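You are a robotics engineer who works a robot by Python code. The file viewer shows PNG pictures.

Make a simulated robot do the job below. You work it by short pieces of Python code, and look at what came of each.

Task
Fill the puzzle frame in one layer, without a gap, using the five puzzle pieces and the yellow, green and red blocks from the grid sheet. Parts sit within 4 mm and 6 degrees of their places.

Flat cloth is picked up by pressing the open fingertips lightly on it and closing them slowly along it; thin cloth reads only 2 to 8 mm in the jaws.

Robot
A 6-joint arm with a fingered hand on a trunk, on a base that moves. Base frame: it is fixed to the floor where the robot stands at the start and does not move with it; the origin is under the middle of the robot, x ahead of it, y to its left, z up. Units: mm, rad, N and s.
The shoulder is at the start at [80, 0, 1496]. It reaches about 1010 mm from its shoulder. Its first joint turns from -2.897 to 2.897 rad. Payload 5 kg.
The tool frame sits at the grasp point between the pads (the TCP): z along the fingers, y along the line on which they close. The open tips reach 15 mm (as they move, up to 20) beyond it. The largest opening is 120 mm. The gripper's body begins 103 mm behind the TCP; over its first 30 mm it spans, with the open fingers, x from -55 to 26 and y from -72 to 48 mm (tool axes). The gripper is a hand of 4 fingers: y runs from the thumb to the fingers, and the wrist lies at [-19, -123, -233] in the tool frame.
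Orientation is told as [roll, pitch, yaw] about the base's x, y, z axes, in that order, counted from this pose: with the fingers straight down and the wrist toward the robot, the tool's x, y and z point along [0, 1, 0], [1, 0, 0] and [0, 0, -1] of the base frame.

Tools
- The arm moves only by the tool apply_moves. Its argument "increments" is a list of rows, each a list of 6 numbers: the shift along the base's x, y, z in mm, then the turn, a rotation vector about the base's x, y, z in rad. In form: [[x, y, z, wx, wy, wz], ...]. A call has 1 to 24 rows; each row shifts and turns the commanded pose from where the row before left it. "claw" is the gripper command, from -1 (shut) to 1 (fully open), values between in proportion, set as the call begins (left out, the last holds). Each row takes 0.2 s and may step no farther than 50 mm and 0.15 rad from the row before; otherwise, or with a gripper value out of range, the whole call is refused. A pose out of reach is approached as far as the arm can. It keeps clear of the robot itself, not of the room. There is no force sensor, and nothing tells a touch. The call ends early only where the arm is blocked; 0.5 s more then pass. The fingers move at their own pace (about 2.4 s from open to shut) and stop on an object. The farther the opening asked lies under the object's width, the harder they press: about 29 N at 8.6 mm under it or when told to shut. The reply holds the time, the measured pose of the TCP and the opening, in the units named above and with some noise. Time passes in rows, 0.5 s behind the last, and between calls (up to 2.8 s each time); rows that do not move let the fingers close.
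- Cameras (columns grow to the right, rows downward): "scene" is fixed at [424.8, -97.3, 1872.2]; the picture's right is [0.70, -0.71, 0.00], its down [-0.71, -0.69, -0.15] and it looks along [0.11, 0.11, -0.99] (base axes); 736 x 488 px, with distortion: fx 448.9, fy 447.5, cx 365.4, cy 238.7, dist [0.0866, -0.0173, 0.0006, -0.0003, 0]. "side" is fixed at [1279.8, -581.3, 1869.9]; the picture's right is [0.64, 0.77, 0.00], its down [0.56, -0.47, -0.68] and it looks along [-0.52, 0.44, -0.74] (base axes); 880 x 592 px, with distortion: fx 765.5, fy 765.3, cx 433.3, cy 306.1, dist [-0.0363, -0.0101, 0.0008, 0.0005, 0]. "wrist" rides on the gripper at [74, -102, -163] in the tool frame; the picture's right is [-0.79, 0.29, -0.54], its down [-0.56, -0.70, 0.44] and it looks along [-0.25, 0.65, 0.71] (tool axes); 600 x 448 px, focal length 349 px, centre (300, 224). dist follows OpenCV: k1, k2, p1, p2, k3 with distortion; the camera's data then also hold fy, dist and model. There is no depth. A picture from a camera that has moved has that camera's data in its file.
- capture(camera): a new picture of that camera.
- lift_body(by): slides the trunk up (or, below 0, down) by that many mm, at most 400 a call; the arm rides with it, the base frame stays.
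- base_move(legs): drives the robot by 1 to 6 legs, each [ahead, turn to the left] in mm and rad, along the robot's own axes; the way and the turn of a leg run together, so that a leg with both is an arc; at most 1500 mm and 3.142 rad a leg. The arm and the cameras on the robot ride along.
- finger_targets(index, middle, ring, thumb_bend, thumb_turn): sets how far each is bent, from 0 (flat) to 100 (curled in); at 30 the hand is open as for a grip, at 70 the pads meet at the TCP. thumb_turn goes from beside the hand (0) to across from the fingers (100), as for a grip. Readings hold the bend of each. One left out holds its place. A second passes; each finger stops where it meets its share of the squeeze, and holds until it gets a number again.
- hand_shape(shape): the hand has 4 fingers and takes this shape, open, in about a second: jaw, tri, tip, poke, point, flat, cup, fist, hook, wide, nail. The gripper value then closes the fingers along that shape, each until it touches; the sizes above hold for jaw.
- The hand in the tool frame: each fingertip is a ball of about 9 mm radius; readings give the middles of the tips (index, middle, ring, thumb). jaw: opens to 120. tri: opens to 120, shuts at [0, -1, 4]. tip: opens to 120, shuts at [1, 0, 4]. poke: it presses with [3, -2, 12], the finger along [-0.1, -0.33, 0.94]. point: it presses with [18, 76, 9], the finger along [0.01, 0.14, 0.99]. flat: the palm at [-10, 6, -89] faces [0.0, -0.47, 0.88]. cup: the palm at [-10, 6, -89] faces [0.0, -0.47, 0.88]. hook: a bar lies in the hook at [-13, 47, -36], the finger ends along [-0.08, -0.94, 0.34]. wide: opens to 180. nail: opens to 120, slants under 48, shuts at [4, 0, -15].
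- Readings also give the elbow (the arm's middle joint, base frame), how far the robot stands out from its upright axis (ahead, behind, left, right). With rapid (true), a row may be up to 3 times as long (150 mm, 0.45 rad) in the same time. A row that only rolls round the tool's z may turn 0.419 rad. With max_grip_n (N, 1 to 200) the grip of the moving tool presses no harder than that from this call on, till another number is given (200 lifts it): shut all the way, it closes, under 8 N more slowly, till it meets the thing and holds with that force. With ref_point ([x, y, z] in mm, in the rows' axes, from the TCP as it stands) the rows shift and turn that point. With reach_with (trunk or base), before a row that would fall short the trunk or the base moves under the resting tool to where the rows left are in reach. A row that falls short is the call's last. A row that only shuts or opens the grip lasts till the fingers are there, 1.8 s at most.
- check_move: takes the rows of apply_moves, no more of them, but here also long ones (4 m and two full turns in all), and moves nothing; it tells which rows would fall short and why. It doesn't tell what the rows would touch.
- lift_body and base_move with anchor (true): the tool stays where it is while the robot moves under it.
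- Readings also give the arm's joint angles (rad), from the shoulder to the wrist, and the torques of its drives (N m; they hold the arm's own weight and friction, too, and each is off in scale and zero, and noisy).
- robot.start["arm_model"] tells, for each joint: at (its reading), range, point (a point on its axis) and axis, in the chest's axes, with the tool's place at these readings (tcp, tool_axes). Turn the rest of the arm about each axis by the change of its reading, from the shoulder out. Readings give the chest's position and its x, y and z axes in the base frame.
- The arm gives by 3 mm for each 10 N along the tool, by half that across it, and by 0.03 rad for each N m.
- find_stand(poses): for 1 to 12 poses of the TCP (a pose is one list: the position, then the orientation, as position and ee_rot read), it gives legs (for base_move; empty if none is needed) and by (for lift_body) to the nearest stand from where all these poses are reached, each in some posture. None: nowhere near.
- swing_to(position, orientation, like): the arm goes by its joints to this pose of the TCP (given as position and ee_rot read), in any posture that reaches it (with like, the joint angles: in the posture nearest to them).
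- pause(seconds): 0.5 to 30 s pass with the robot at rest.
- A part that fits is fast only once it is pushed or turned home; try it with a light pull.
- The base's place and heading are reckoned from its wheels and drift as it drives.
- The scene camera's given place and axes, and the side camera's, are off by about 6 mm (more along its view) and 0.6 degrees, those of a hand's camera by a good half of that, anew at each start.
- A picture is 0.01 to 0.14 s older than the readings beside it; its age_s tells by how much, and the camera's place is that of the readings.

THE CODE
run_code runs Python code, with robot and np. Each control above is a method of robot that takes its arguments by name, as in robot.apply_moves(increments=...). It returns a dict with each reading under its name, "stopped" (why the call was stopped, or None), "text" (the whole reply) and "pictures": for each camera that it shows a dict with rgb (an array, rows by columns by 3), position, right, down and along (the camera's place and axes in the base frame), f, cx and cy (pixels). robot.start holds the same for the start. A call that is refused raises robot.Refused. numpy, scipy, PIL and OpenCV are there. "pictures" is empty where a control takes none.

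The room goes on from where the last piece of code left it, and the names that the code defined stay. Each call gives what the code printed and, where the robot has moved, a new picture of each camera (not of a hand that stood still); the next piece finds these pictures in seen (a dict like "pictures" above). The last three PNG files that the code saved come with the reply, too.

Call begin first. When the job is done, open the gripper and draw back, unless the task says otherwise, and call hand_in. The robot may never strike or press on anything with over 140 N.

Request:
begin()

```text
The code runs in /workdir/runs/start0.
t: 0.0
position: [609.5, 371.2, 1106.7]
ee_rot: [0.0, 0.0, -0.001]
width: 120.0
shape: jaw
bend: [30.0, 30.0, 30.0, 30.0, 97.0]
fingertips: [[8.3, 67.7, 4.4], [-14.3, 68.5, 4.5], [-36.8, 69.6, 0.3], [-0.2, -69.2, 2.8]]
joint angles: [-0.712, 0.541, 0.0, 1.67, -0.407, -1.684, 0.555]
joint torques: [-1.23, 23.86, 0.02, 9.93, -0.51, 0.92, 0.04]
elbow: [262.1, 157.8, 1165.3]
trunk travel left (down, up): [-775.0, 65.0]
robot x, y, heading: [-3.1, 4.1, 0.001]
stands out: [703.0, 296.0, 462.0, 338.0]
chest position: [0.2, 1.0, 1496.4]
chest axes: [[1.0, 0.0, -0.0001], [0.0, 1.0, -0.0001], [0.0001, 0.0001, 1.0]]
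at 0 s; pictures: scene, wrist, side
```

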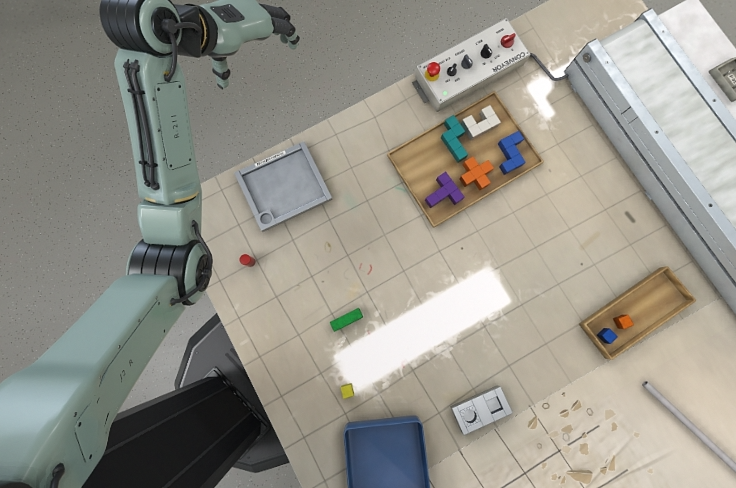

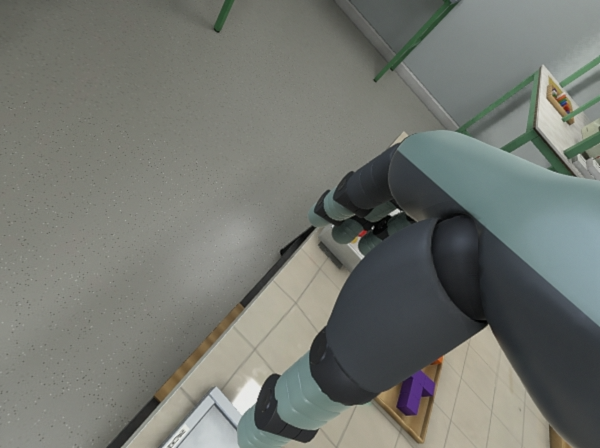

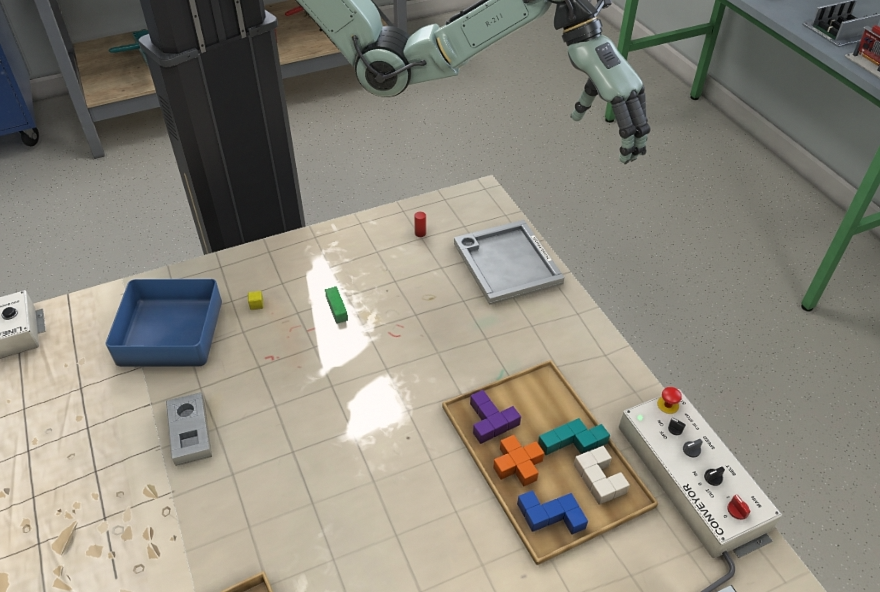

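```python
import numpy as np, cv2, os
from PIL import Image
S=robot.start
print(S.keys())
print({k:v for k,v in S.items() if k not in('pictures','text')})
for k,p in S['pictures'].items():
    print(k,{a:b for a,b in p.items() if a!='rgb'},p['rgb'].shape)
def crop(p,box,s,name):
    im=Image.fromarray(p['rgb'] if isinstance(p,dict) else p).crop(box)
    im=im.resize((int(im.width*s),int(im.height*s)),Image.BICUBIC); im.save(name)
crop(S['pictures']['scene'],(220,120,380,290),6,'a.png')
crop(S['pictures']['scene'],(380,80,560,240),6,'b.png')
crop(S['pictures']['side'],(400,190,600,320),6,'c.png')
```

```text
dict_keys(['stopped', 'text', 't', 'position', 'ee_rot', 'width', 'shape', 'bend', 'fingertips', 'joint angles', 'joint torques', 'elbow', 'trunk travel left (down, up)', 'robot x, y, heading', 'stands out', 'chest position', 'chest axes', 'pictures', 'arm_model'])
{'stopped': None, 't': 0.0, 'position': [609.5, 371.2, 1106.7], 'ee_rot': [0.0, 0.0, -0.001], 'width': 120.0, 'shape': 'jaw', 'bend': [30.0, 30.0, 30.0, 30.0, 97.0], 'fingertips': [[8.3, 67.7, 4.4], [-14.3, 68.5, 4.5], [-36.8, 69.6, 0.3], [-0.2, -69.2, 2.8]], 'joint angles': [-0.712, 0.541, 0.0, 1.67, -0.407, -1.684, 0.555], 'joint torques': [-1.23, 23.86, 0.02, 9.93, -0.51, 0.92, 0.04], 'elbow': [262.1, 157.8, 1165.3], 'trunk travel left (down, up)': [-775.0, 65.0], 'robot x, y, heading': [-3.1, 4.1, 0.001], 'stands out': [703.0, 296.0, 462.0, 338.0], 'chest position': [0.2, 1.0, 1496.4], 'chest axes': [[1.0, 0.0, -0.0001], [0.0, 1.0, -0.0001], [0.0001, 0.0001, 1.0]], 'arm_model': {'at': [-0.7114, 0.5414, 0.0, 1.6708, -0.40596, -1.68389, 0.55536], 'range': [[-2.86234, 2.86234], [-1.15192, 2.16421], [0.0, 0.0], [0.03491, 2.56563], [-2.86234, 2.86234], [-2.00713, 2.00713], [-3.00197, 3.00197]], 'point': [[79.9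, -0.2, 105.1], [79.9, -0.2, 0.1], [127.6, 40.9, -104.6], [263.9, 158.5, -328.8], [347.5, 230.5, -294.8], [487.7, 351.4, -156.4], [529.8, 351.4, -212.4]], 'axis': [[0.0001, 0.0001, -1.0], [0.6529, -0.7575, 0.0], [0.0, 0.0, 0.0], [0.6529, -0.7575, 0.0], [0.6069, 0.523, 0.5985], [0.4209, -0.8502, 0.3163], [0.6014, 0.0005, -0.799]], 'slides': [False, False, False, False, False, False, False], 'tcp': [610.6, 371.0, -389.5], 'tool_axes': [[0.0004, 1.0, 0.0009], [1.0, -0.0004, -0.0005], [-0.0005, 0.0009, -1.0]]}}
scene {'position': array([ 424.8,  -97.3, 1872.2]), 'right': array([ 0.6991, -0.715 ,  0.    ]), 'down': array([-0.7067, -0.691 , -0.1522]), 'along': array([ 0.1088,  0.1064, -0.9883]), 'f': 448.9, 'cx': 365.4, 'cy': 238.7, 'fy': 447.5, 'dist': array([ 0.0866, -0.0173,  0.0006, -0.0003,  0.    ]), 'model': 'radial', 'age_s': 0.095} (488, 736, 3)
wrist {'position': array([ 509.1,  445. , 1269.6]), 'right': array([ 0.2891, -0.7896,  0.5413]), 'down': array([-0.7007, -0.5598, -0.4423]), 'along': array([ 0.6522, -0.2514, -0.7151]), 'f': 349.4, 'cx': 300.0, 'cy': 224.0, 'age_s': 0.09} (448, 600, 3)
side {'position': array([1279.8, -581.3, 1869.9]), 'right': array([0.6436, 0.7653, 0.    ]), 'down': array([ 0.5639, -0.4742, -0.6761]), 'along': array([-0.5174,  0.4352, -0.7368]), 'f': 765.5, 'cx': 433.3, 'cy': 306.1, 'fy': 765.3, 'dist': array([-0.0363, -0.0101,  0.0008,  0.0005,  0.    ]), 'model': 'radial', 'age_s': 0.086} (592, 880, 3)
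at 0 s; pictures: a.png, b.png, c.png
```

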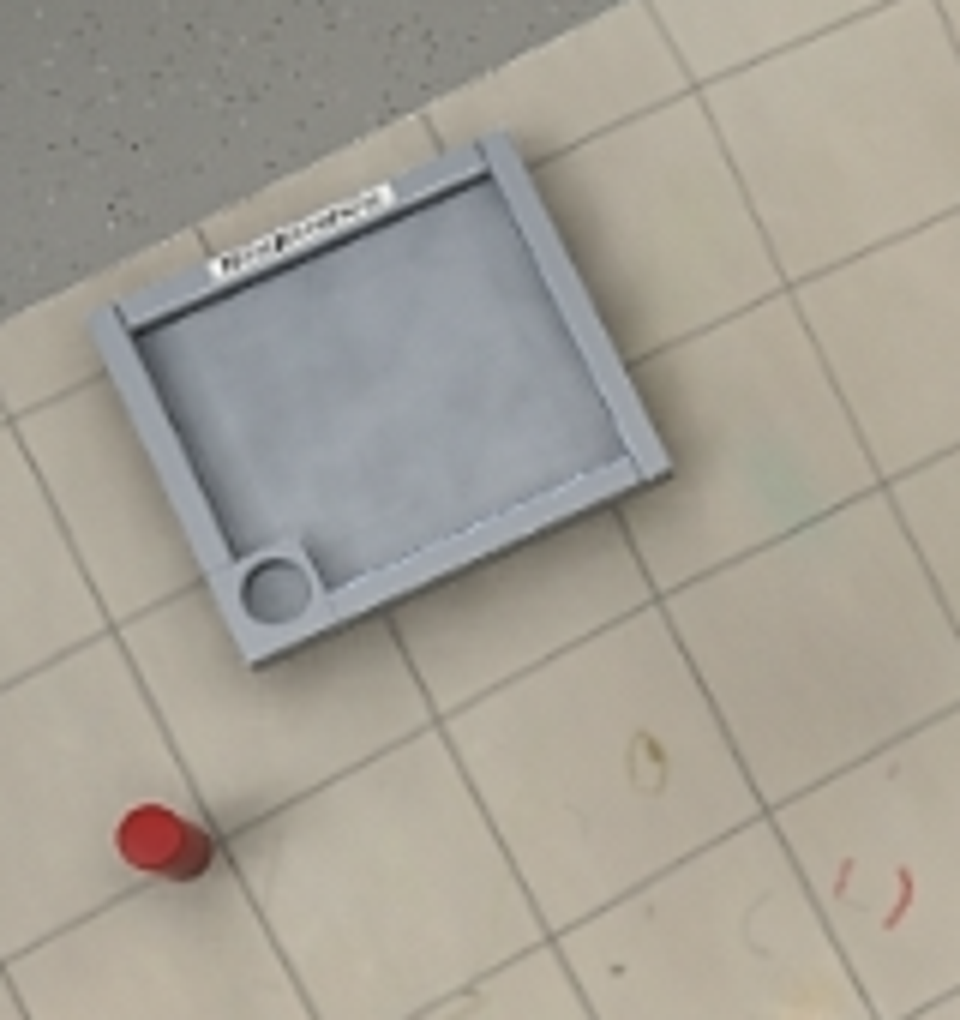

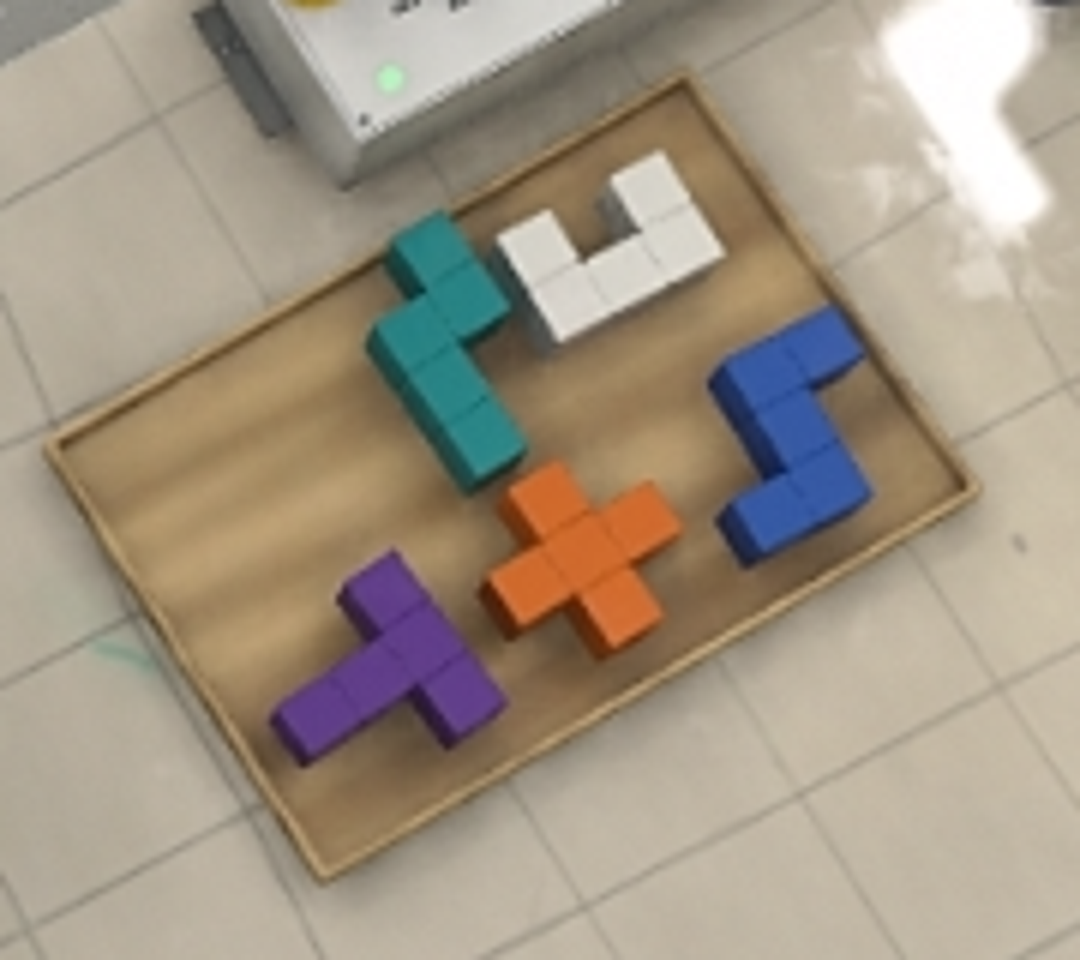

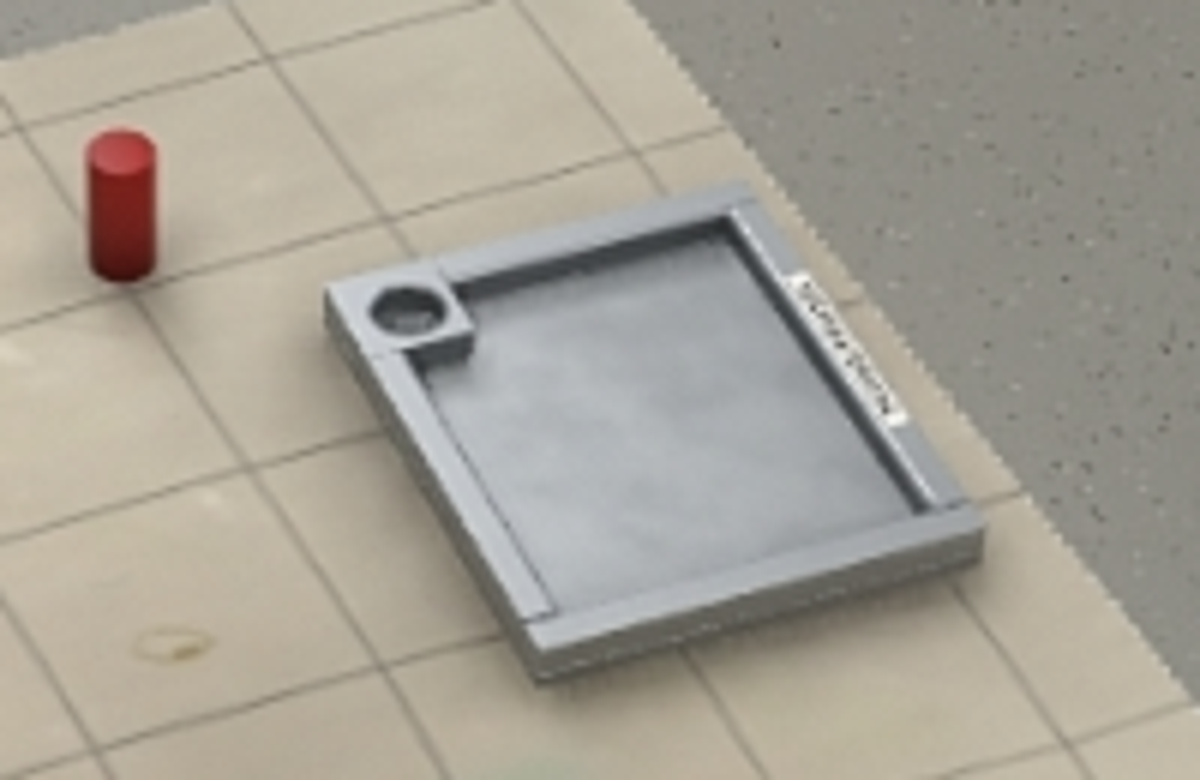

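```python
def ray(p,uv):
    uv=np.array(uv,float).reshape(-1,1,2)
    K=np.array([[p['f'],0,p['cx']],[0,p.get('fy',p['f']),p['cy']],[0,0,1]])
    n=cv2.undistortPoints(uv,K,p.get('dist',np.zeros(5))).reshape(-1,2)
    d=n[:,:1]*p['right']+n[:,1:]*p['down']+p['along']
    return d/np.linalg.norm(d,axis=1,keepdims=True)
def proj(p,P):
    P=np.array(P,float).reshape(-1,3)-p['position']
    c=np.stack([P@p['right'],P@p['down'],P@p['along']],1)
    x=c[:,0]/c[:,2];y=c[:,1]/c[:,2]
    k1,k2,p1,p2,k3=p.get('dist',np.zeros(5))
    r2=x*x+y*y;f=1+k1*r2+k2*r2**2+k3*r2**3
    xd=x*f+2*p1*x*y+p2*(r2+2*x*x);yd=y*f+p1*(r2+2*y*y)+2*p2*x*y
    return np.stack([xd*p['f']+p['cx'],yd*p.get('fy',p['f'])+p['cy']],1)
def onz(p,uv,z):
    d=ray(p,uv);t=(z-p['position'][2])/d[:,2]
    return p['position']+d*t[:,None]
def tri(obs):
    A=np.zeros((3,3));b=np.zeros(3)
    for p,uv in obs:
        d=ray(p,uv)[0];M=np.eye(3)-np.outer(d,d);A+=M;b+=M@p['position']
    X=np.linalg.solve(A,b)
    return X,[np.round(proj(p,X)[0]-uv,1) for p,uv in obs]
sc=S['pictures']['scene'];sd=S['pictures']['side']
def u(x,y,x0,y0,s): return np.array([x0+(x+.5)/s-.5,y0+(y+.5)/s-.5])
prs={'hole':((277,590),(408,310)),'redtop':((150,838),(122,152)),'c1':((252,660),(326,288)),'c2':((672,470),(541,652)),'c3':((507,130),(985,525)),'c4':((88,318),(742,181)),
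'g1':((440,720),(247,467)),'g2':((660,598),(382,666)),'g3':((222,845),(133,293))}
for k,(a,b) in prs.items():
    X,e=tri([(sc,u(*a,220,120,6)),(sd,u(*b,400,190,6))]);print(k,X.round(1),e)
crop(sd,(430,350,670,570),5,'a.png')
crop(sd,(230,270,370,340),8,'b.png')
crop(sc,(315,295,385,410),8,'c.png')
```

```text
hole [412.  238.4 772. ] [array([-0.4, -1.4]), array([-1.7,  0.5])]
redtop [308.3 192.9 801.8] [array([-0.5, -1.8]), array([-2. ,  0.5])]
c1 [384.3 224.4 771.4] [array([-0.4, -1.4]), array([-1.6,  0.5])]
c2 [563.5 159.1 773.6] [array([-0.6, -2.1]), array([-2.6,  0.8])]
c3 [618.7 312.1 775.7] [array([-0.5, -1.7]), array([-2. ,  0.8])]
c4 [437.6 378.8 770.3] [array([-0.4, -1.3]), array([-1.3,  0.6])]
g1 [421.1 155.7 753.8] [array([-0.5, -1.7]), array([-2. ,  0.5])]
g2 [522.6 127.1 755.7] [array([-0.5, -1.9]), array([-2.4,  0.7])]
g3 [321.6 184.9 748. ] [array([-0.6, -2.2]), array([-2.5,  0.6])]
at 0 s; pictures: a.png, b.png, c.png
```

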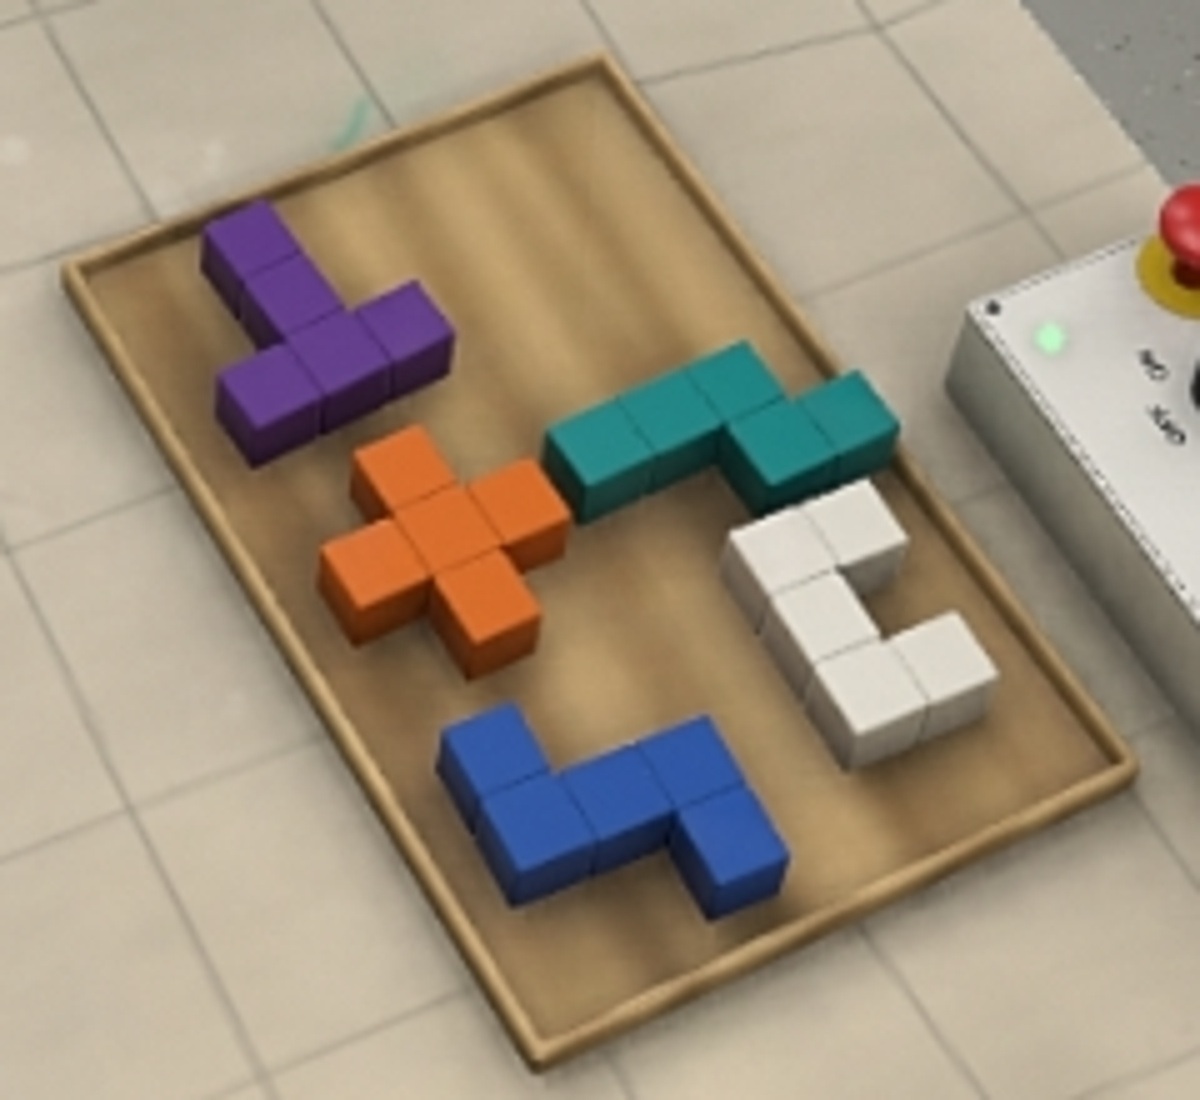

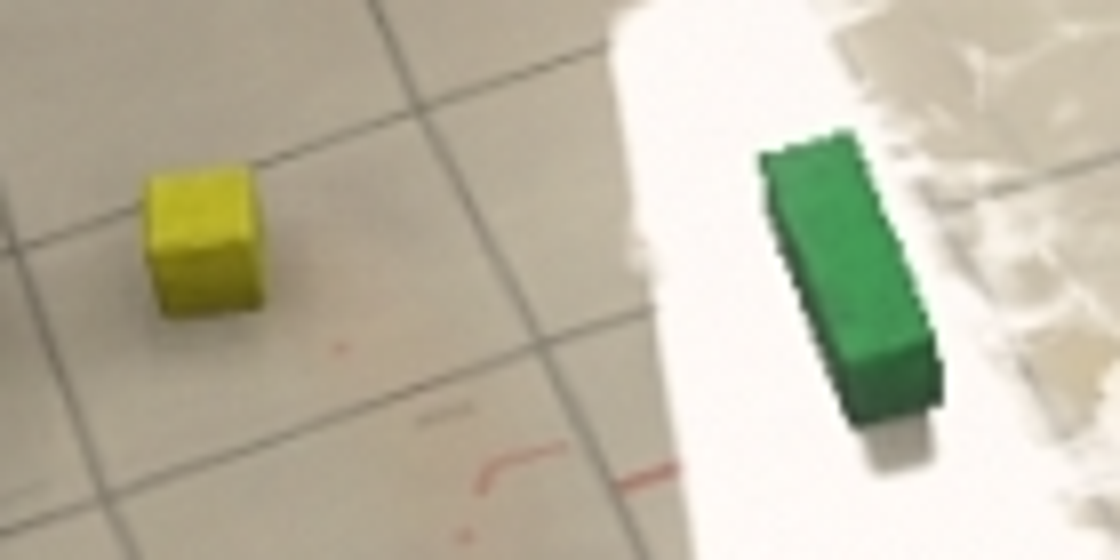

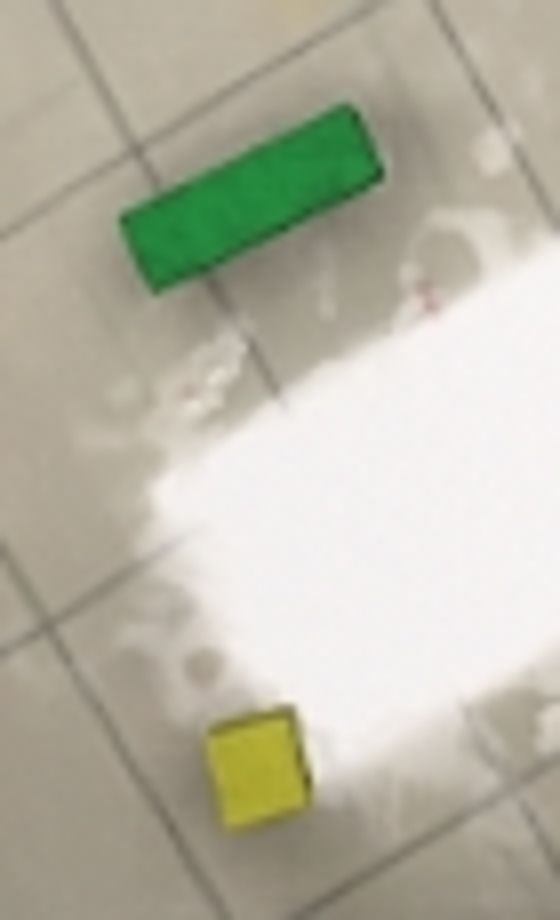

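```python
shapes={'N':['.X','XX','X.','X.'],'Z':['.XX','.X.','XX.'],'U':['X.X','XXX'],'T':['..X','XXX','..X'],'X':['.X.','XXX','.X.'],'G':['XXX'],'Y':['X']}
def cells(s): return [(r,c) for r,l in enumerate(s) for c,ch in enumerate(l) if ch=='X']
def norm(cs):
    r0=min(r for r,c in cs);c0=min(c for r,c in cs);return tuple(sorted((r-r0,c-c0) for r,c in cs))
def oris(cs,flip=False):
    o={}
    for f in ([0,1] if flip else [0]):
        x=[(r,-c) for r,c in cs] if f else cs
        for k in range(4):
            o.setdefault(norm(x),(f,k)); x=[(-c,r) for r,c in x]  # ccw in picture
    return o
def solve(flip):
    O={k:oris(cells(v),flip) for k,v in shapes.items()}
    sols=[]
    def rec(g,left,info):
        e=[(r,c) for r in range(5) for c in range(6) if (r,c) not in g]
        if not e: sols.append((dict(g),dict(info)));return
        r0,c0=e[0]
        for k in left:
            for o,fk in O[k].items():
                cs=[(r-o[0][0]+r0,c-o[0][1]+c0) for r,c in o]
                if all(0<=r<5 and 0<=c<6 and (r,c) not in g for r,c in cs):
                    for x in cs:g[x]=k
                    info[k]=fk
                    rec(g,[l for l in left if l!=k],info)
                    for x in cs:del g[x]
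    rec({(4,0):'R'},list(shapes),{})
    return sols
for fl in (False,True):
    so=solve(fl);print('flip',fl,len(so))
    for g,i in so:
        print('\n'.join(''.join(g[(r,c)] for c in range(6)) for r in range(5)),i,'\n')
```

```text
flip False 1
TNNNUU
TTTNNU
TXYZUU
XXXZZZ
RXGGGZ {'N': (0, 3), 'G': (0, 0), 'Y': (0, 0), 'Z': (0, 1), 'U': (0, 1), 'T': (0, 2), 'X': (0, 0)} 

flip True 1
TNNNUU
TTTNNU
TXYZUU
XXXZZZ
RXGGGZ {'N': (0, 3), 'G': (0, 0), 'Y': (0, 0), 'Z': (0, 1), 'U': (0, 1), 'T': (0, 2), 'X': (0, 0)}
at 0 s; pictures: none, as the robot has not moved
```

```python
from scipy.spatial.transform import Rotation as Rot
np.set_printoptions(suppress=True,precision=3,linewidth=160)
R0=np.array([[0,1,0],[1,0,0],[0,0,-1.]]).T
def Rof(e): return Rot.from_euler('xyz',e).as_matrix()@R0
def eof(R): return Rot.from_matrix(R@R0.T).as_euler('xyz')
for i in range(4):
    r=robot.capture(camera='wrist');p=r['pictures']['wrist']
    print(list(r.keys()) if i==0 else '',r.get('position'),r.get('ee_rot'),p['position'],p['right'],p['along'])
for i in range(4):
    r=robot.pause(seconds=0.5);print(r['position'],r['ee_rot'],r['joint angles'],r['robot x, y, heading'],r['chest position'],r['fingertips'])
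for k,uv in {'T':(445,190),'X':(477,173),'N':(453,140),'U':(484,124),'Z':(513,151),'G':(346,320),'Y':(347,391)}.items(): print(k,onz(sc,uv,778))
for P in ([850,-20,780],[750,0,780],[500,270,780],[310,190,790],[250,-130,770]):
    for yaw in (-1.9,-1.2,-.35,.5,1.2,1.9):
        r=robot.find_stand(poses=[P+[0,0,yaw]]);print(P,yaw,r['text'][:150].replace('\n',' | '))
```

```text
['stopped', 'text', 'taken', 'pictures'] None None [ 509.1  445.  1269.6] [ 0.289 -0.79   0.541] [ 0.652 -0.251 -0.715]
 None None [ 509.1  445.  1269.6] [ 0.289 -0.79   0.541] [ 0.652 -0.251 -0.715]
 None None [ 509.1  445.  1269.6] [ 0.289 -0.79   0.541] [ 0.652 -0.251 -0.715]
 None None [ 509.1  445.  1269.6] [ 0.289 -0.79   0.541] [ 0.652 -0.251 -0.715]
[609.6, 371.1, 1106.7] [0.0, 0.0, -0.001] [-0.712, 0.541, 0.0, 1.67, -0.407, -1.684, 0.555] [-3.1, 4.1, 0.001] [0.2, 1.0, 1496.4] [[8.3, 67.7, 4.4], [-14.3, 68.5, 4.5], [-36.8, 69.6, 0.3], [-0.2, -69.2, 2.8]]
[609.5, 371.1, 1106.8] [0.0, 0.0, -0.001] [-0.712, 0.541, 0.0, 1.67, -0.407, -1.684, 0.555] [-3.1, 4.1, 0.001] [0.2, 1.0, 1496.4] [[8.3, 67.7, 4.4], [-14.3, 68.5, 4.5], [-36.8, 69.6, 0.3], [-0.2, -69.2, 2.8]]
[609.5, 371.2, 1106.8] [0.0, 0.0, -0.001] [-0.712, 0.541, 0.0, 1.67, -0.407, -1.684, 0.555] [-3.1, 4.1, 0.001] [0.2, 1.0, 1496.4] [[8.3, 67.7, 4.4], [-14.3, 68.5, 4.5], [-36.8, 69.6, 0.3], [-0.2, -69.2, 2.8]]
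[609.5, 371.1, 1106.8] [0.0, 0.0, -0.001] [-0.712, 0.541, 0.0, 1.67, -0.407, -1.684, 0.555] [-3.1, 4.1, 0.001] [0.2, 1.0, 1496.4] [[8.3, 67.7, 4.4], [-14.3, 68.5, 4.5], [-36.8, 69.6, 0.3], [-0.2, -69.2, 2.8]]
T [[772.733 -35.372 778.   ]]
X [[860.358 -62.622 778.   ]]
N [[882.144  39.289 778.   ]]
U [[967.285  11.879 778.   ]]
Z [[964.62  -88.285 778.   ]]
G [[371.728 -84.296 778.   ]]
Y [[ 258.929 -199.787  778.   ]]
[850, -20, 780] -1.9 legs: [[0.0, 0.726], [903.1, 0.0], [0.0, -0.726]] | by: -200.0
[850, -20, 780] -1.2 legs: [[150.0, 0.0], [0.0, -0.262]] | by: -300.0
[850, -20, 780] -0.35 legs: [[75.0, 0.0]] | by: -300.0
[850, -20, 780] 0.5 legs: [[0.0, -0.785], [106.1, 0.0], [0.0, 0.785]] | by: -400.0
[850, -20, 780] 1.2 legs: [[0.0, -0.464], [167.7, 0.0], [0.0, 0.202]] | by: -400.0
[850, -20, 780] 1.9 legs: [[0.0, -0.464], [167.7, 0.0], [0.0, 0.202]] | by: -300.0
[750, 0, 780] -1.9 legs: [[0.0, 0.785], [106.1, 0.0], [0.0, -0.785]] | by: -200.0
[750, 0, 780] -1.2 legs: [[75.0, 0.0]] | by: -300.0
[750, 0, 780] -0.35 legs: [] | by: -300.0
[750, 0, 780] 0.5 legs: [[75.0, 0.0]] | by: -200.0
[750, 0, 780] 1.2 legs: [[0.0, -0.785], [106.1, 0.0], [0.0, 0.785]] | by: -300.0
[750, 0, 780] 1.9 legs: [[0.0, -0.464], [167.7, 0.0], [0.0, 0.202]] | by: -200.0
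[500, 270, 780] -1.9 legs: [[0.0, -1.405], [-456.2, 0.0], [0.0, 1.405]] | by: -200.0
[500, 270, 780] -1.2 legs: [[0.0, 0.785], [106.1, 0.0], [0.0, -0.785]] | by: -100.0
[500, 270, 780] -0.35 legs: [] | by: -100.0
[500, 270, 780] 0.5 legs: [] | by: -100.0
[500, 270, 780] 1.2 legs: [] | by: -100.0
[500, 270, 780] 1.9 legs: [] | by: -200.0
[310, 190, 790] -1.9 legs: [[0.0, -1.571], [-150.0, 0.0], [0.0, 1.571]] | by: 0.0
[310, 190, 790] -1.2 legs: [] | by: 0.0
[310, 190, 790] -0.35 legs: [] | by: 0.0
[310, 190, 790] 0.5 legs: [[0.0, -1.571], [75.0, 0.0], [0.0, 1.571]] | by: 0.0
[310, 190, 790] 1.2 legs: [[-75.0, 0.0]] | by: 0.0
[310, 190, 790] 1.9 legs: [] | by: 0.0
[250, -130, 770] -1.9 legs: [[-75.0, 0.0]] | by: 0.0
[250, -130, 770] -1.2 legs: [[0.0, -0.785], [106.1, 0.0], [0.0, 0.785]] | by: 0.0
[250, -130, 770] -0.35 legs: [] | by: 0.0
[250, -130, 770] 0.5 legs: [] | by: 0.0
[250, -130, 770] 1.2 legs: [] | by: 0.0
[250, -130, 770] 1.9 legs: [[0.0, -1.571], [75.0, 0.0], [0.0, 1.571]] | by: 0.0
at 2 s; pictures: scene, wrist, side
```

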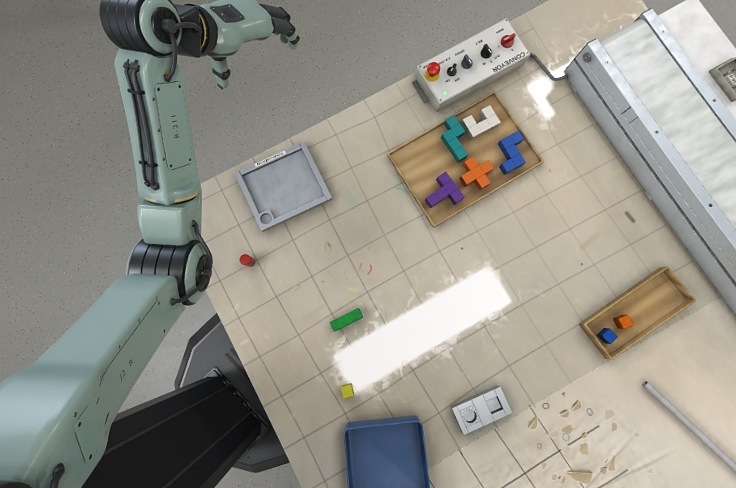

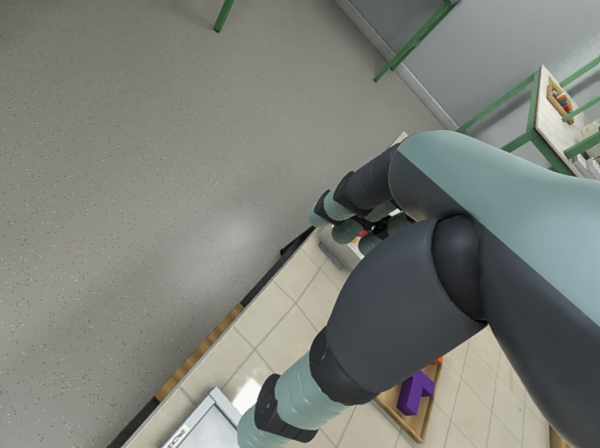

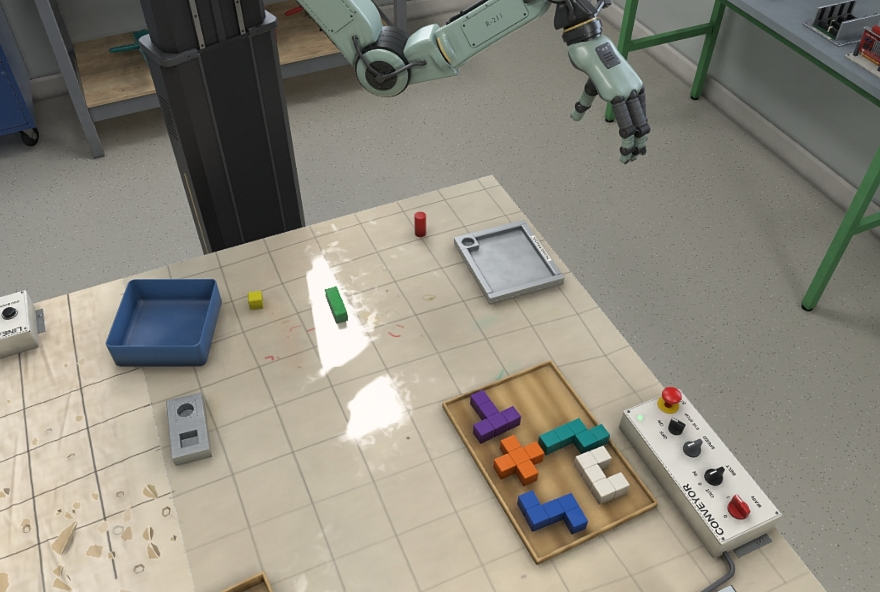

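```python
def topview(p,x0,x1,y0,y1,z,res,grid=None):
    # picture: up = +x, left = +y
    xs=np.arange(x1,x0,-res);ys=np.arange(y1,y0,-res)
    X,Y=np.meshgrid(xs,ys,indexing='ij');P=np.stack([X,Y,np.full_like(X,z,dtype=float)],-1).reshape(-1,3)
    uv=proj(p,P).reshape(X.shape+(2,)).astype(np.float32)
    dd=((P-p['position'])@p['along']).reshape(X.shape)
    rr=np.linalg.norm(P-p['position'],axis=1).reshape(X.shape)
    uv[(dd<0.5*rr)]=-10
    im=cv2.remap(p['rgb'],uv[...,0],uv[...,1],cv2.INTER_CUBIC)
    if grid:
        for x in np.arange(np.ceil(x0/grid)*grid,x1,grid):
            r=int(round((x1-x)/res));cv2.line(im,(0,r),(im.shape[1],r),(255,0,0),1);cv2.putText(im,str(int(x)),(2,r-2),0,.4,(255,0,0))
        for y in np.arange(np.ceil(y0/grid)*grid,y1,grid):
            c=int(round((y1-y)/res));cv2.line(im,(c,0),(c,im.shape[0]),(255,0,0),1);cv2.putText(im,str(int(y)),(c+2,12),0,.4,(255,0,0))
    return im
def save(im,n): Image.fromarray(im).save(n)
save(topview(sc,-300,1500,-900,900,752,1.8,200),'a.png')
save(topview(sd,-400,1400,-900,1200,0,2.1,200),'b.png')
save(topview(sc,-500,700,-700,700,100,1.5,100),'c.png')
print(onz(sd,[(492,176),(207,252),(0,305),(820,585)],752))
print(onz(sd,[(630,5),(612,120),(697,98),(806,310),(745,0),(880,100)],0))
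```

```text
[[ 265.602  452.135  752.   ]
 [  64.963 -188.962  752.   ]
 [ -69.362 -586.292  752.   ]
 [1303.587  157.648  752.   ]]
[[-1014.739  2700.99      0.   ]
 [ -369.997  1808.378     0.   ]
 [ -241.558  2235.773     0.   ]
 [  778.203  1461.769     0.   ]
 [ -663.508  3232.83      0.   ]
 [  295.789  2876.808     0.   ]]
at 2 s; pictures: a.png, b.png, c.png
```

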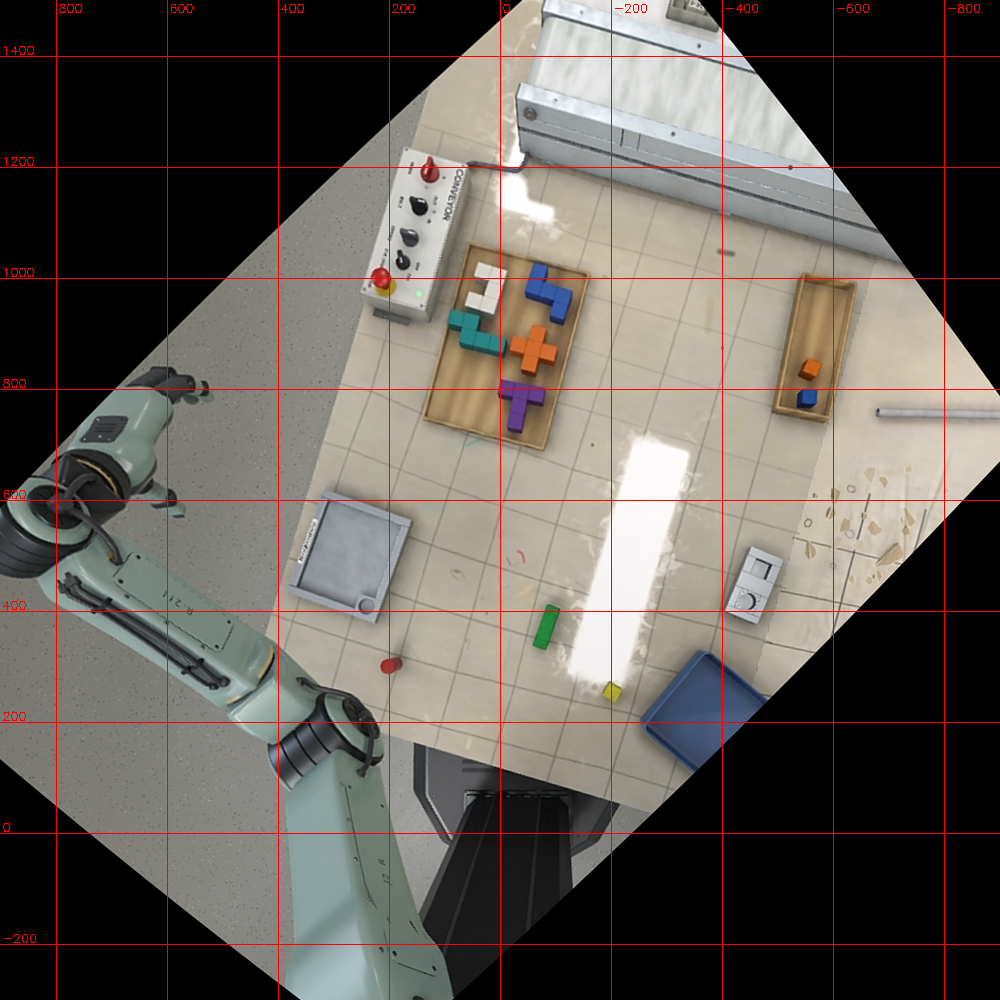

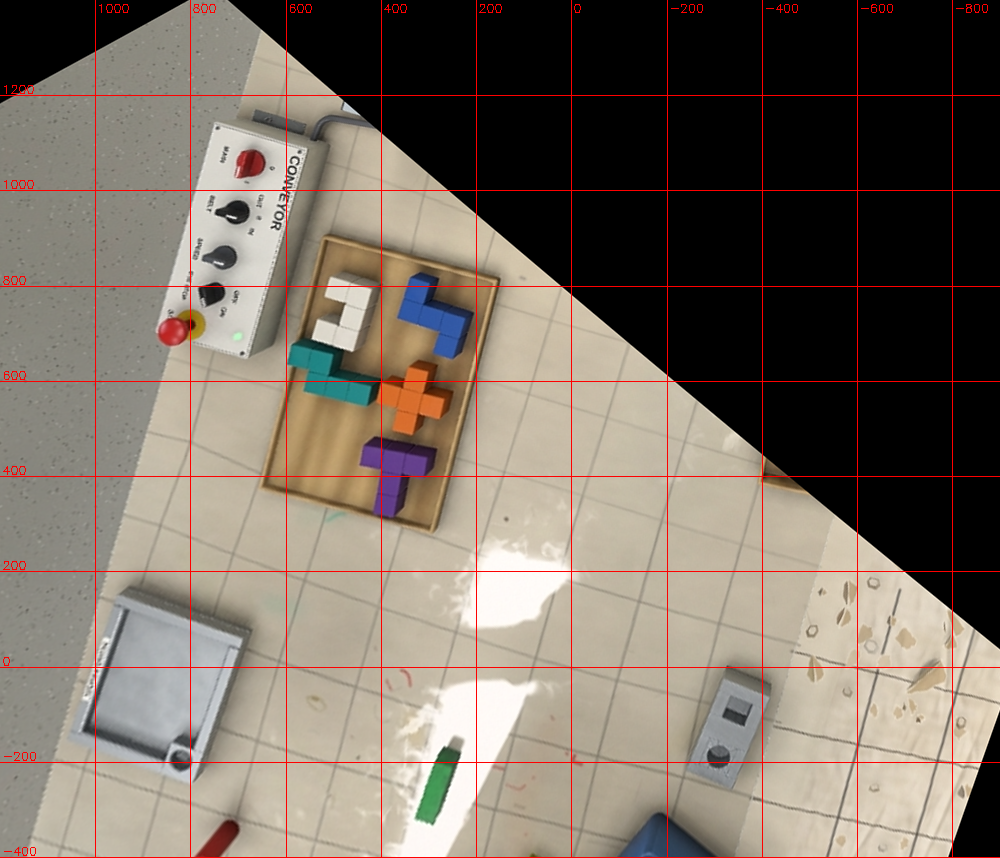

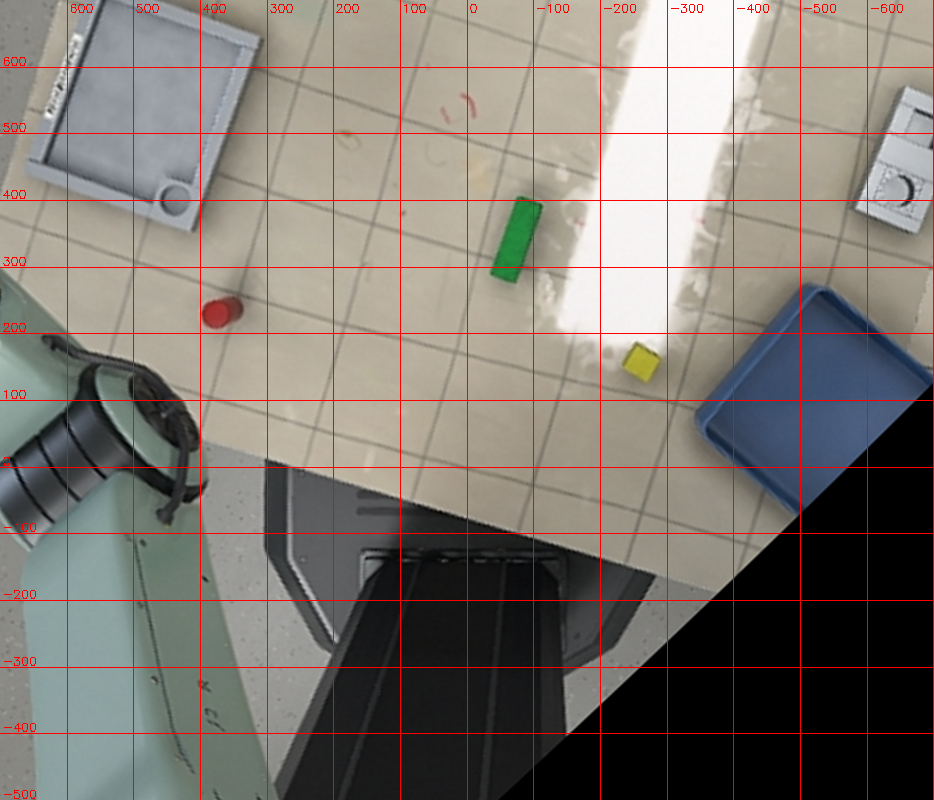

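```python
AM=S['arm_model'];q0=np.array(AM['at']);RNG=np.array(AM['range']);PT=np.array(AM['point']);AX=np.array(AM['axis'])
TA=np.array(AM['tool_axes']).T;TC=np.array(AM['tcp'])
JI=[0,1,3,4,5,6]
def rodr(a,t):
    K=np.array([[0,-a[2],a[1]],[a[2],0,-a[0]],[-a[1],a[0],0]]);return np.eye(3)+np.sin(t)*K+(1-np.cos(t))*K@K
AXn=AX/np.maximum(np.linalg.norm(AX,axis=1,keepdims=True),1e-9)
def fk(q):
    R=np.eye(3);t=np.zeros(3);pts=[];axs=[]
    for j in JI:
        pts.append(R@PT[j]+t);axs.append(R@AXn[j])
        Rj=rodr(AXn[j],q[j]-q0[j]);t=t+R@(PT[j]-Rj@PT[j]);R=R@Rj
    return R@TC+t,R@TA,np.array(pts),np.array(axs)
def ik(P,R,q,chest,hd=0,it=60):
    Rz=rodr([0,0,1],-hd);P=Rz@(np.array(P,float)-chest);R=Rz@R
    q=np.array(q,float)
    for i in range(it):
        p,r,pts,axs=fk(q)
        e=np.r_[(P-p)/300,Rot.from_matrix(R@r.T).as_rotvec()]
        if np.linalg.norm(e)<1e-4: break
        J=np.vstack([np.cross(axs,p-pts).T/300,axs.T])
        dq=J.T@np.linalg.solve(J@J.T+1e-4*np.eye(6),e)
        m=np.abs(dq).max()
        if m>.3:dq*=.3/m
        q[JI]+=dq;q=np.clip(q,RNG[:,0],RNG[:,1])
    ok=np.linalg.norm(e)<2e-3
    marg=np.minimum(q-RNG[:,0],RNG[:,1]-q)[JI].min()
    return ok,q,marg,(Rz.T@pts.T).T+chest
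seeds=[np.array([0,.5,0,1.2,a,b,c]) for a,b,c in [(0,-1,0),(1.2,-1.2,-1.5),(-1.2,-1.2,1.5),(0,1,0),(2,1,-2),(-2,1,2)]]
def reach(P,yaw,chest,hd=0,sd_=seeds[:3]):
    best=None
    for s in sd_:
        s=s.copy();s[0]=-(np.arctan2(P[1]-chest[1],P[0]-chest[0]-80)-hd)
        o=ik(P,Rof([0,0,yaw]),s,np.array(chest,float),hd)
        if o[0] and (best is None or o[2]>best[2]):best=o
    return best
pts={'T':(773,-35),'X':(860,-63),'N':(882,39),'U':(967,12),'Z':(965,-88),'G':(372,-84),'Y':(259,-200),'R':(308,193),'F':(500,270)}
yaws=np.radians(np.arange(-150,151,15))
print(' '*14,' '.join('%4d'%np.degrees(y) for y in yaws))
for bx in (130,):
  for cz in (1496,1350,1200,1100):
    for k,(x,y) in pts.items():
        o=[reach([x,y,770],yw,[bx,0,cz]) for yw in yaws]
        print(bx,cz,k,'   ',' '.join('   .' if b is None else '%4d'%(b[3][2,2]) for b in o))
```

```text
-150 -135 -119 -105  -90  -75  -59  -45  -29  -14    0   14   29   45   59   75   90  105  119  135  150
130 1496 T        .    .    .    . 1177 1143 1123 1111 1105 1102 1104 1109 1118 1135 1163    .    .    .    .    .    .
130 1496 X        .    .    .    .    .    .    . 1175 1157 1151 1156 1173    .    .    .    .    .    .    .    .    .
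130 1496 N        .    .    .    .    .    .    .    . 1201 1177 1175 1191    .    .    .    .    .    .    .    .    .
130 1496 U        .    .    .    .    .    .    .    .    .    .    .    .    .    .    .    .    .    .    .    .    .
130 1496 Z        .    .    .    .    .    .    .    .    .    .    .    .    .    .    .    .    .    .    .    .    .
130 1496 G     1093 1097 1104 1113 1124 1138 1153 1164 1165 1155 1140 1126 1115 1105 1098 1093 1090 1089    .    .    .
130 1496 Y     1110 1121 1134 1146 1154 1152 1142 1129 1117 1106 1098 1093 1090 1088 1087    .    .    .    .    .    .
130 1496 R        .    .    .    .    .    . 1089 1092 1097 1104 1114 1126 1138 1147 1148 1141 1129 1117 1106 1098 1093
130 1496 F     1144    . 1137 1128 1117 1107 1098 1091 1088 1087 1088 1090 1091 1090 1089 1087 1087 1089 1094 1102 1112
130 1350 T     1126 1079 1046 1020  998  981  969  960  955  953  954  958  965  976  992 1012 1037 1067 1107    .    .
130 1350 X        .    .    . 1158 1070 1035 1012  997  989  986  988  996 1011 1033 1067 1137    .    .    .    .    .
130 1350 N        .    .    .    .    . 1079 1042 1019 1005  998  997 1003 1015 1035 1068 1141    .    .    .    .    .
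130 1350 U        .    .    .    .    .    .    . 1128 1084 1070 1070 1086 1136    .    .    .    .    .    .    .    .
130 1350 Z        .    .    .    .    .    .    . 1106 1079 1073 1081 1110    .    .    .    .    .    .    .    .    .
130 1350 G        .    .    .    .  990 1009 1031 1049 1050 1034 1012  992  976  964    .    .    .    .    .    .    .
130 1350 Y      969  984 1003 1021 1033 1030 1015  996  979  965  955    .    .    .    .    .    .    .    .    .    .
130 1350 R        .    .    .    .    .    .    .    .    .  963  976  992 1010 1023 1024 1013  996  979  965  955    .
130 1350 F        .    .    .    .    .    .    .  944  941  941  942  944  946  945  943  941  941  942  947  953    .
130 1200 T        .    .    .    .    .  850  837  828  822  820  821  825  834  845  861  879    .    .    .    .    .
130 1200 X        . 1082    .  954  923  898  879  866  858  855  857  865  878  896  921  952  993 1067    .    .    .
130 1200 N        .    .    . 1010  962  928  903  885  873  866  866  871  881  898  922  953  996    .    .    .    .
130 1200 U        .    .    .    .    . 1044  982  950  931  923  923  933  952  985 1053    .    .    .    .    .    .
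130 1200 Z        .    .    .    .    . 1011  967  942  929  925  929  944  970 1017    .    .    .    .    .    .    .
130 1200 G        .    .    .    .    .    .    .    .    .    .    .    .    .    .    .    .    .    .    .    .    .
130 1200 Y        .    .    .    .    .    .    .    .    .    .    .    .    .    .    .    .    .    .    .    .    .
130 1200 R        .    .    .    .    .    .    .    .    .    .    .    .    .    .    .    .    .    .    .    .    .
130 1200 F        .    .    .    .    .    .    .    .    .    .  792  791  791  791  791  793  797    .    .    .    .
130 1100 T        .    .    .    .    .    .    .  758  752  749  750  755  764  777    .    .    .    .    .    .    .
130 1100 X        .    .    .    .    .  829  811  798  789  787  789  797  810  828  851  880    .    .    .    .    .
130 1100 N        .    .    .    .    .  858  834  817  805  798  798  803  813  829  852  880  916  966    .    .    .
130 1100 U        .    .    .    .    .  948  905  878  861  853  853  862  879  908  953    .    .    .    .    .    .
130 1100 Z        .    .    .    .  992  928  893  871  858  854  859  872  895  932 1002    .    .    .    .    .    .
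130 1100 G        .    .    .    .    .    .    .    .    .    .    .    .    .    .    .    .    .    .    .    .    .
130 1100 Y        .    .    .    .    .    .    .    .    .    .    .    .    .    .    .    .    .    .    .    .    .
130 1100 R        .    .    .    .    .    .    .    .    .    .    .    .    .    .    .    .    .    .    .    .    .
130 1100 F        .    .    .    .    .    .    .    .    .    .    .    .    .    .    .    .    .    .    .    .    .
at 2 s; pictures: none, as the robot has not moved
```

```python
last=dict(r=robot.pause(seconds=0.5))
def upd(r):
    if 'position' in r: last['r']=r
    if r.get('stopped'): print('STOPPED:',r['stopped'])
    return r
def cur(): r=last['r'];return np.array(r['position'],float),Rof(r['ee_rot'])
def show(r=None):
    r=r or last['r'];print('t',r['t'],'P',r['position'],'rot',np.degrees(r['ee_rot']).round(2),'w',r['width'],'q',r['joint angles'],'elb',r['elbow'],'chest',r['chest position'])
def rows_to(P,R,step=35,astep=.1,frm=None):
    p,r=frm or cur();d=np.array(P,float)-p;w=Rot.from_matrix(R@r.T).as_rotvec()
    n=max(1,int(np.ceil(max(np.linalg.norm(d)/step,np.linalg.norm(w)/astep))))
    return [list(map(float,np.r_[d,w]/n))]*n
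def run(rows,**kw):
    for i in range(0,len(rows),24):
        r=upd(robot.apply_moves(increments=rows[i:i+24],**kw))
        if r['stopped']: print(r['text'][:400]);raise RuntimeError('stopped')
    return r
def simpath(P,R,n=12):
    p,r=cur();q=np.array(last['r']['joint angles']);ch=np.array(last['r']['chest position']);hd=last['r']['robot x, y, heading'][2]
    d=np.array(P,float)-p;w=Rot.from_matrix(R@r.T).as_rotvec();mm=9;ez=9999;okk=True;jump=0
    for i in range(1,n+1):
        ok,q2,m,pts=ik(p+d*i/n,Rot.from_rotvec(w*i/n).as_matrix()@r,q,ch,hd)
        jump=max(jump,np.abs(q2-q).max());q=q2;okk&=ok;mm=min(mm,m);ez=min(ez,pts[2,2])
    return okk,round(mm,2),round(ez),round(jump,2),q
def goto(P,R=None,step=35,astep=.1,fix=0,chk=True,**kw):
    if R is None:R=cur()[1]
    elif np.isscalar(R):R=Rof([0,0,np.radians(R)])
    if chk:
        s=simpath(P,R)
        if not s[0] or s[2]<870: print('path check',s);raise RuntimeError('path')
    r=run(rows_to(P,R,step,astep),**kw)
    for i in range(fix):
        p,rr=cur()
        if np.linalg.norm(p-P)<.25 and np.linalg.norm(Rot.from_matrix(R@rr.T).as_rotvec())<.002:break
        r=run(rows_to(P,R))
    return r
print(simpath([130,450,1050],Rof([0,0,np.radians(-10)])))
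print(simpath([150,430,1050],Rof([0,0,np.radians(-40)])))
print(robot.check_move(increments=rows_to([150,430,1050],Rof([0,0,np.radians(-40)])))['text'])
```

```text
(np.False_, np.float64(0.0), 1113, np.float64(0.1), array([-1.746,  0.308,  0.   ,  1.894, -0.824, -2.007,  1.397]))
(np.False_, np.float64(0.0), 1124, np.float64(0.14), array([-1.694,  0.417,  0.   ,  1.796, -0.829, -2.007,  1.767]))
would fall short: row 7, 8, 9, 10, 11, 12, 13, 14 (row 7: joint 5 at its end (1 is at the shoulder); short by 31.0 mm and 0.052 rad; no clear posture reaches the last pose from here; it does with the base -450.0 mm ahead and 0.0 to the left; with reach_with the robot looks for a place from which the rows are in reach)
fingertips at the last pose, as now bent (base frame): [[209.0, 392.0, 1045.0], [195.0, 375.0, 1044.0], [181.0, 358.0, 1049.0], [99.0, 474.0, 1047.0]]
at 3 s; pictures: scene, wrist, side
```

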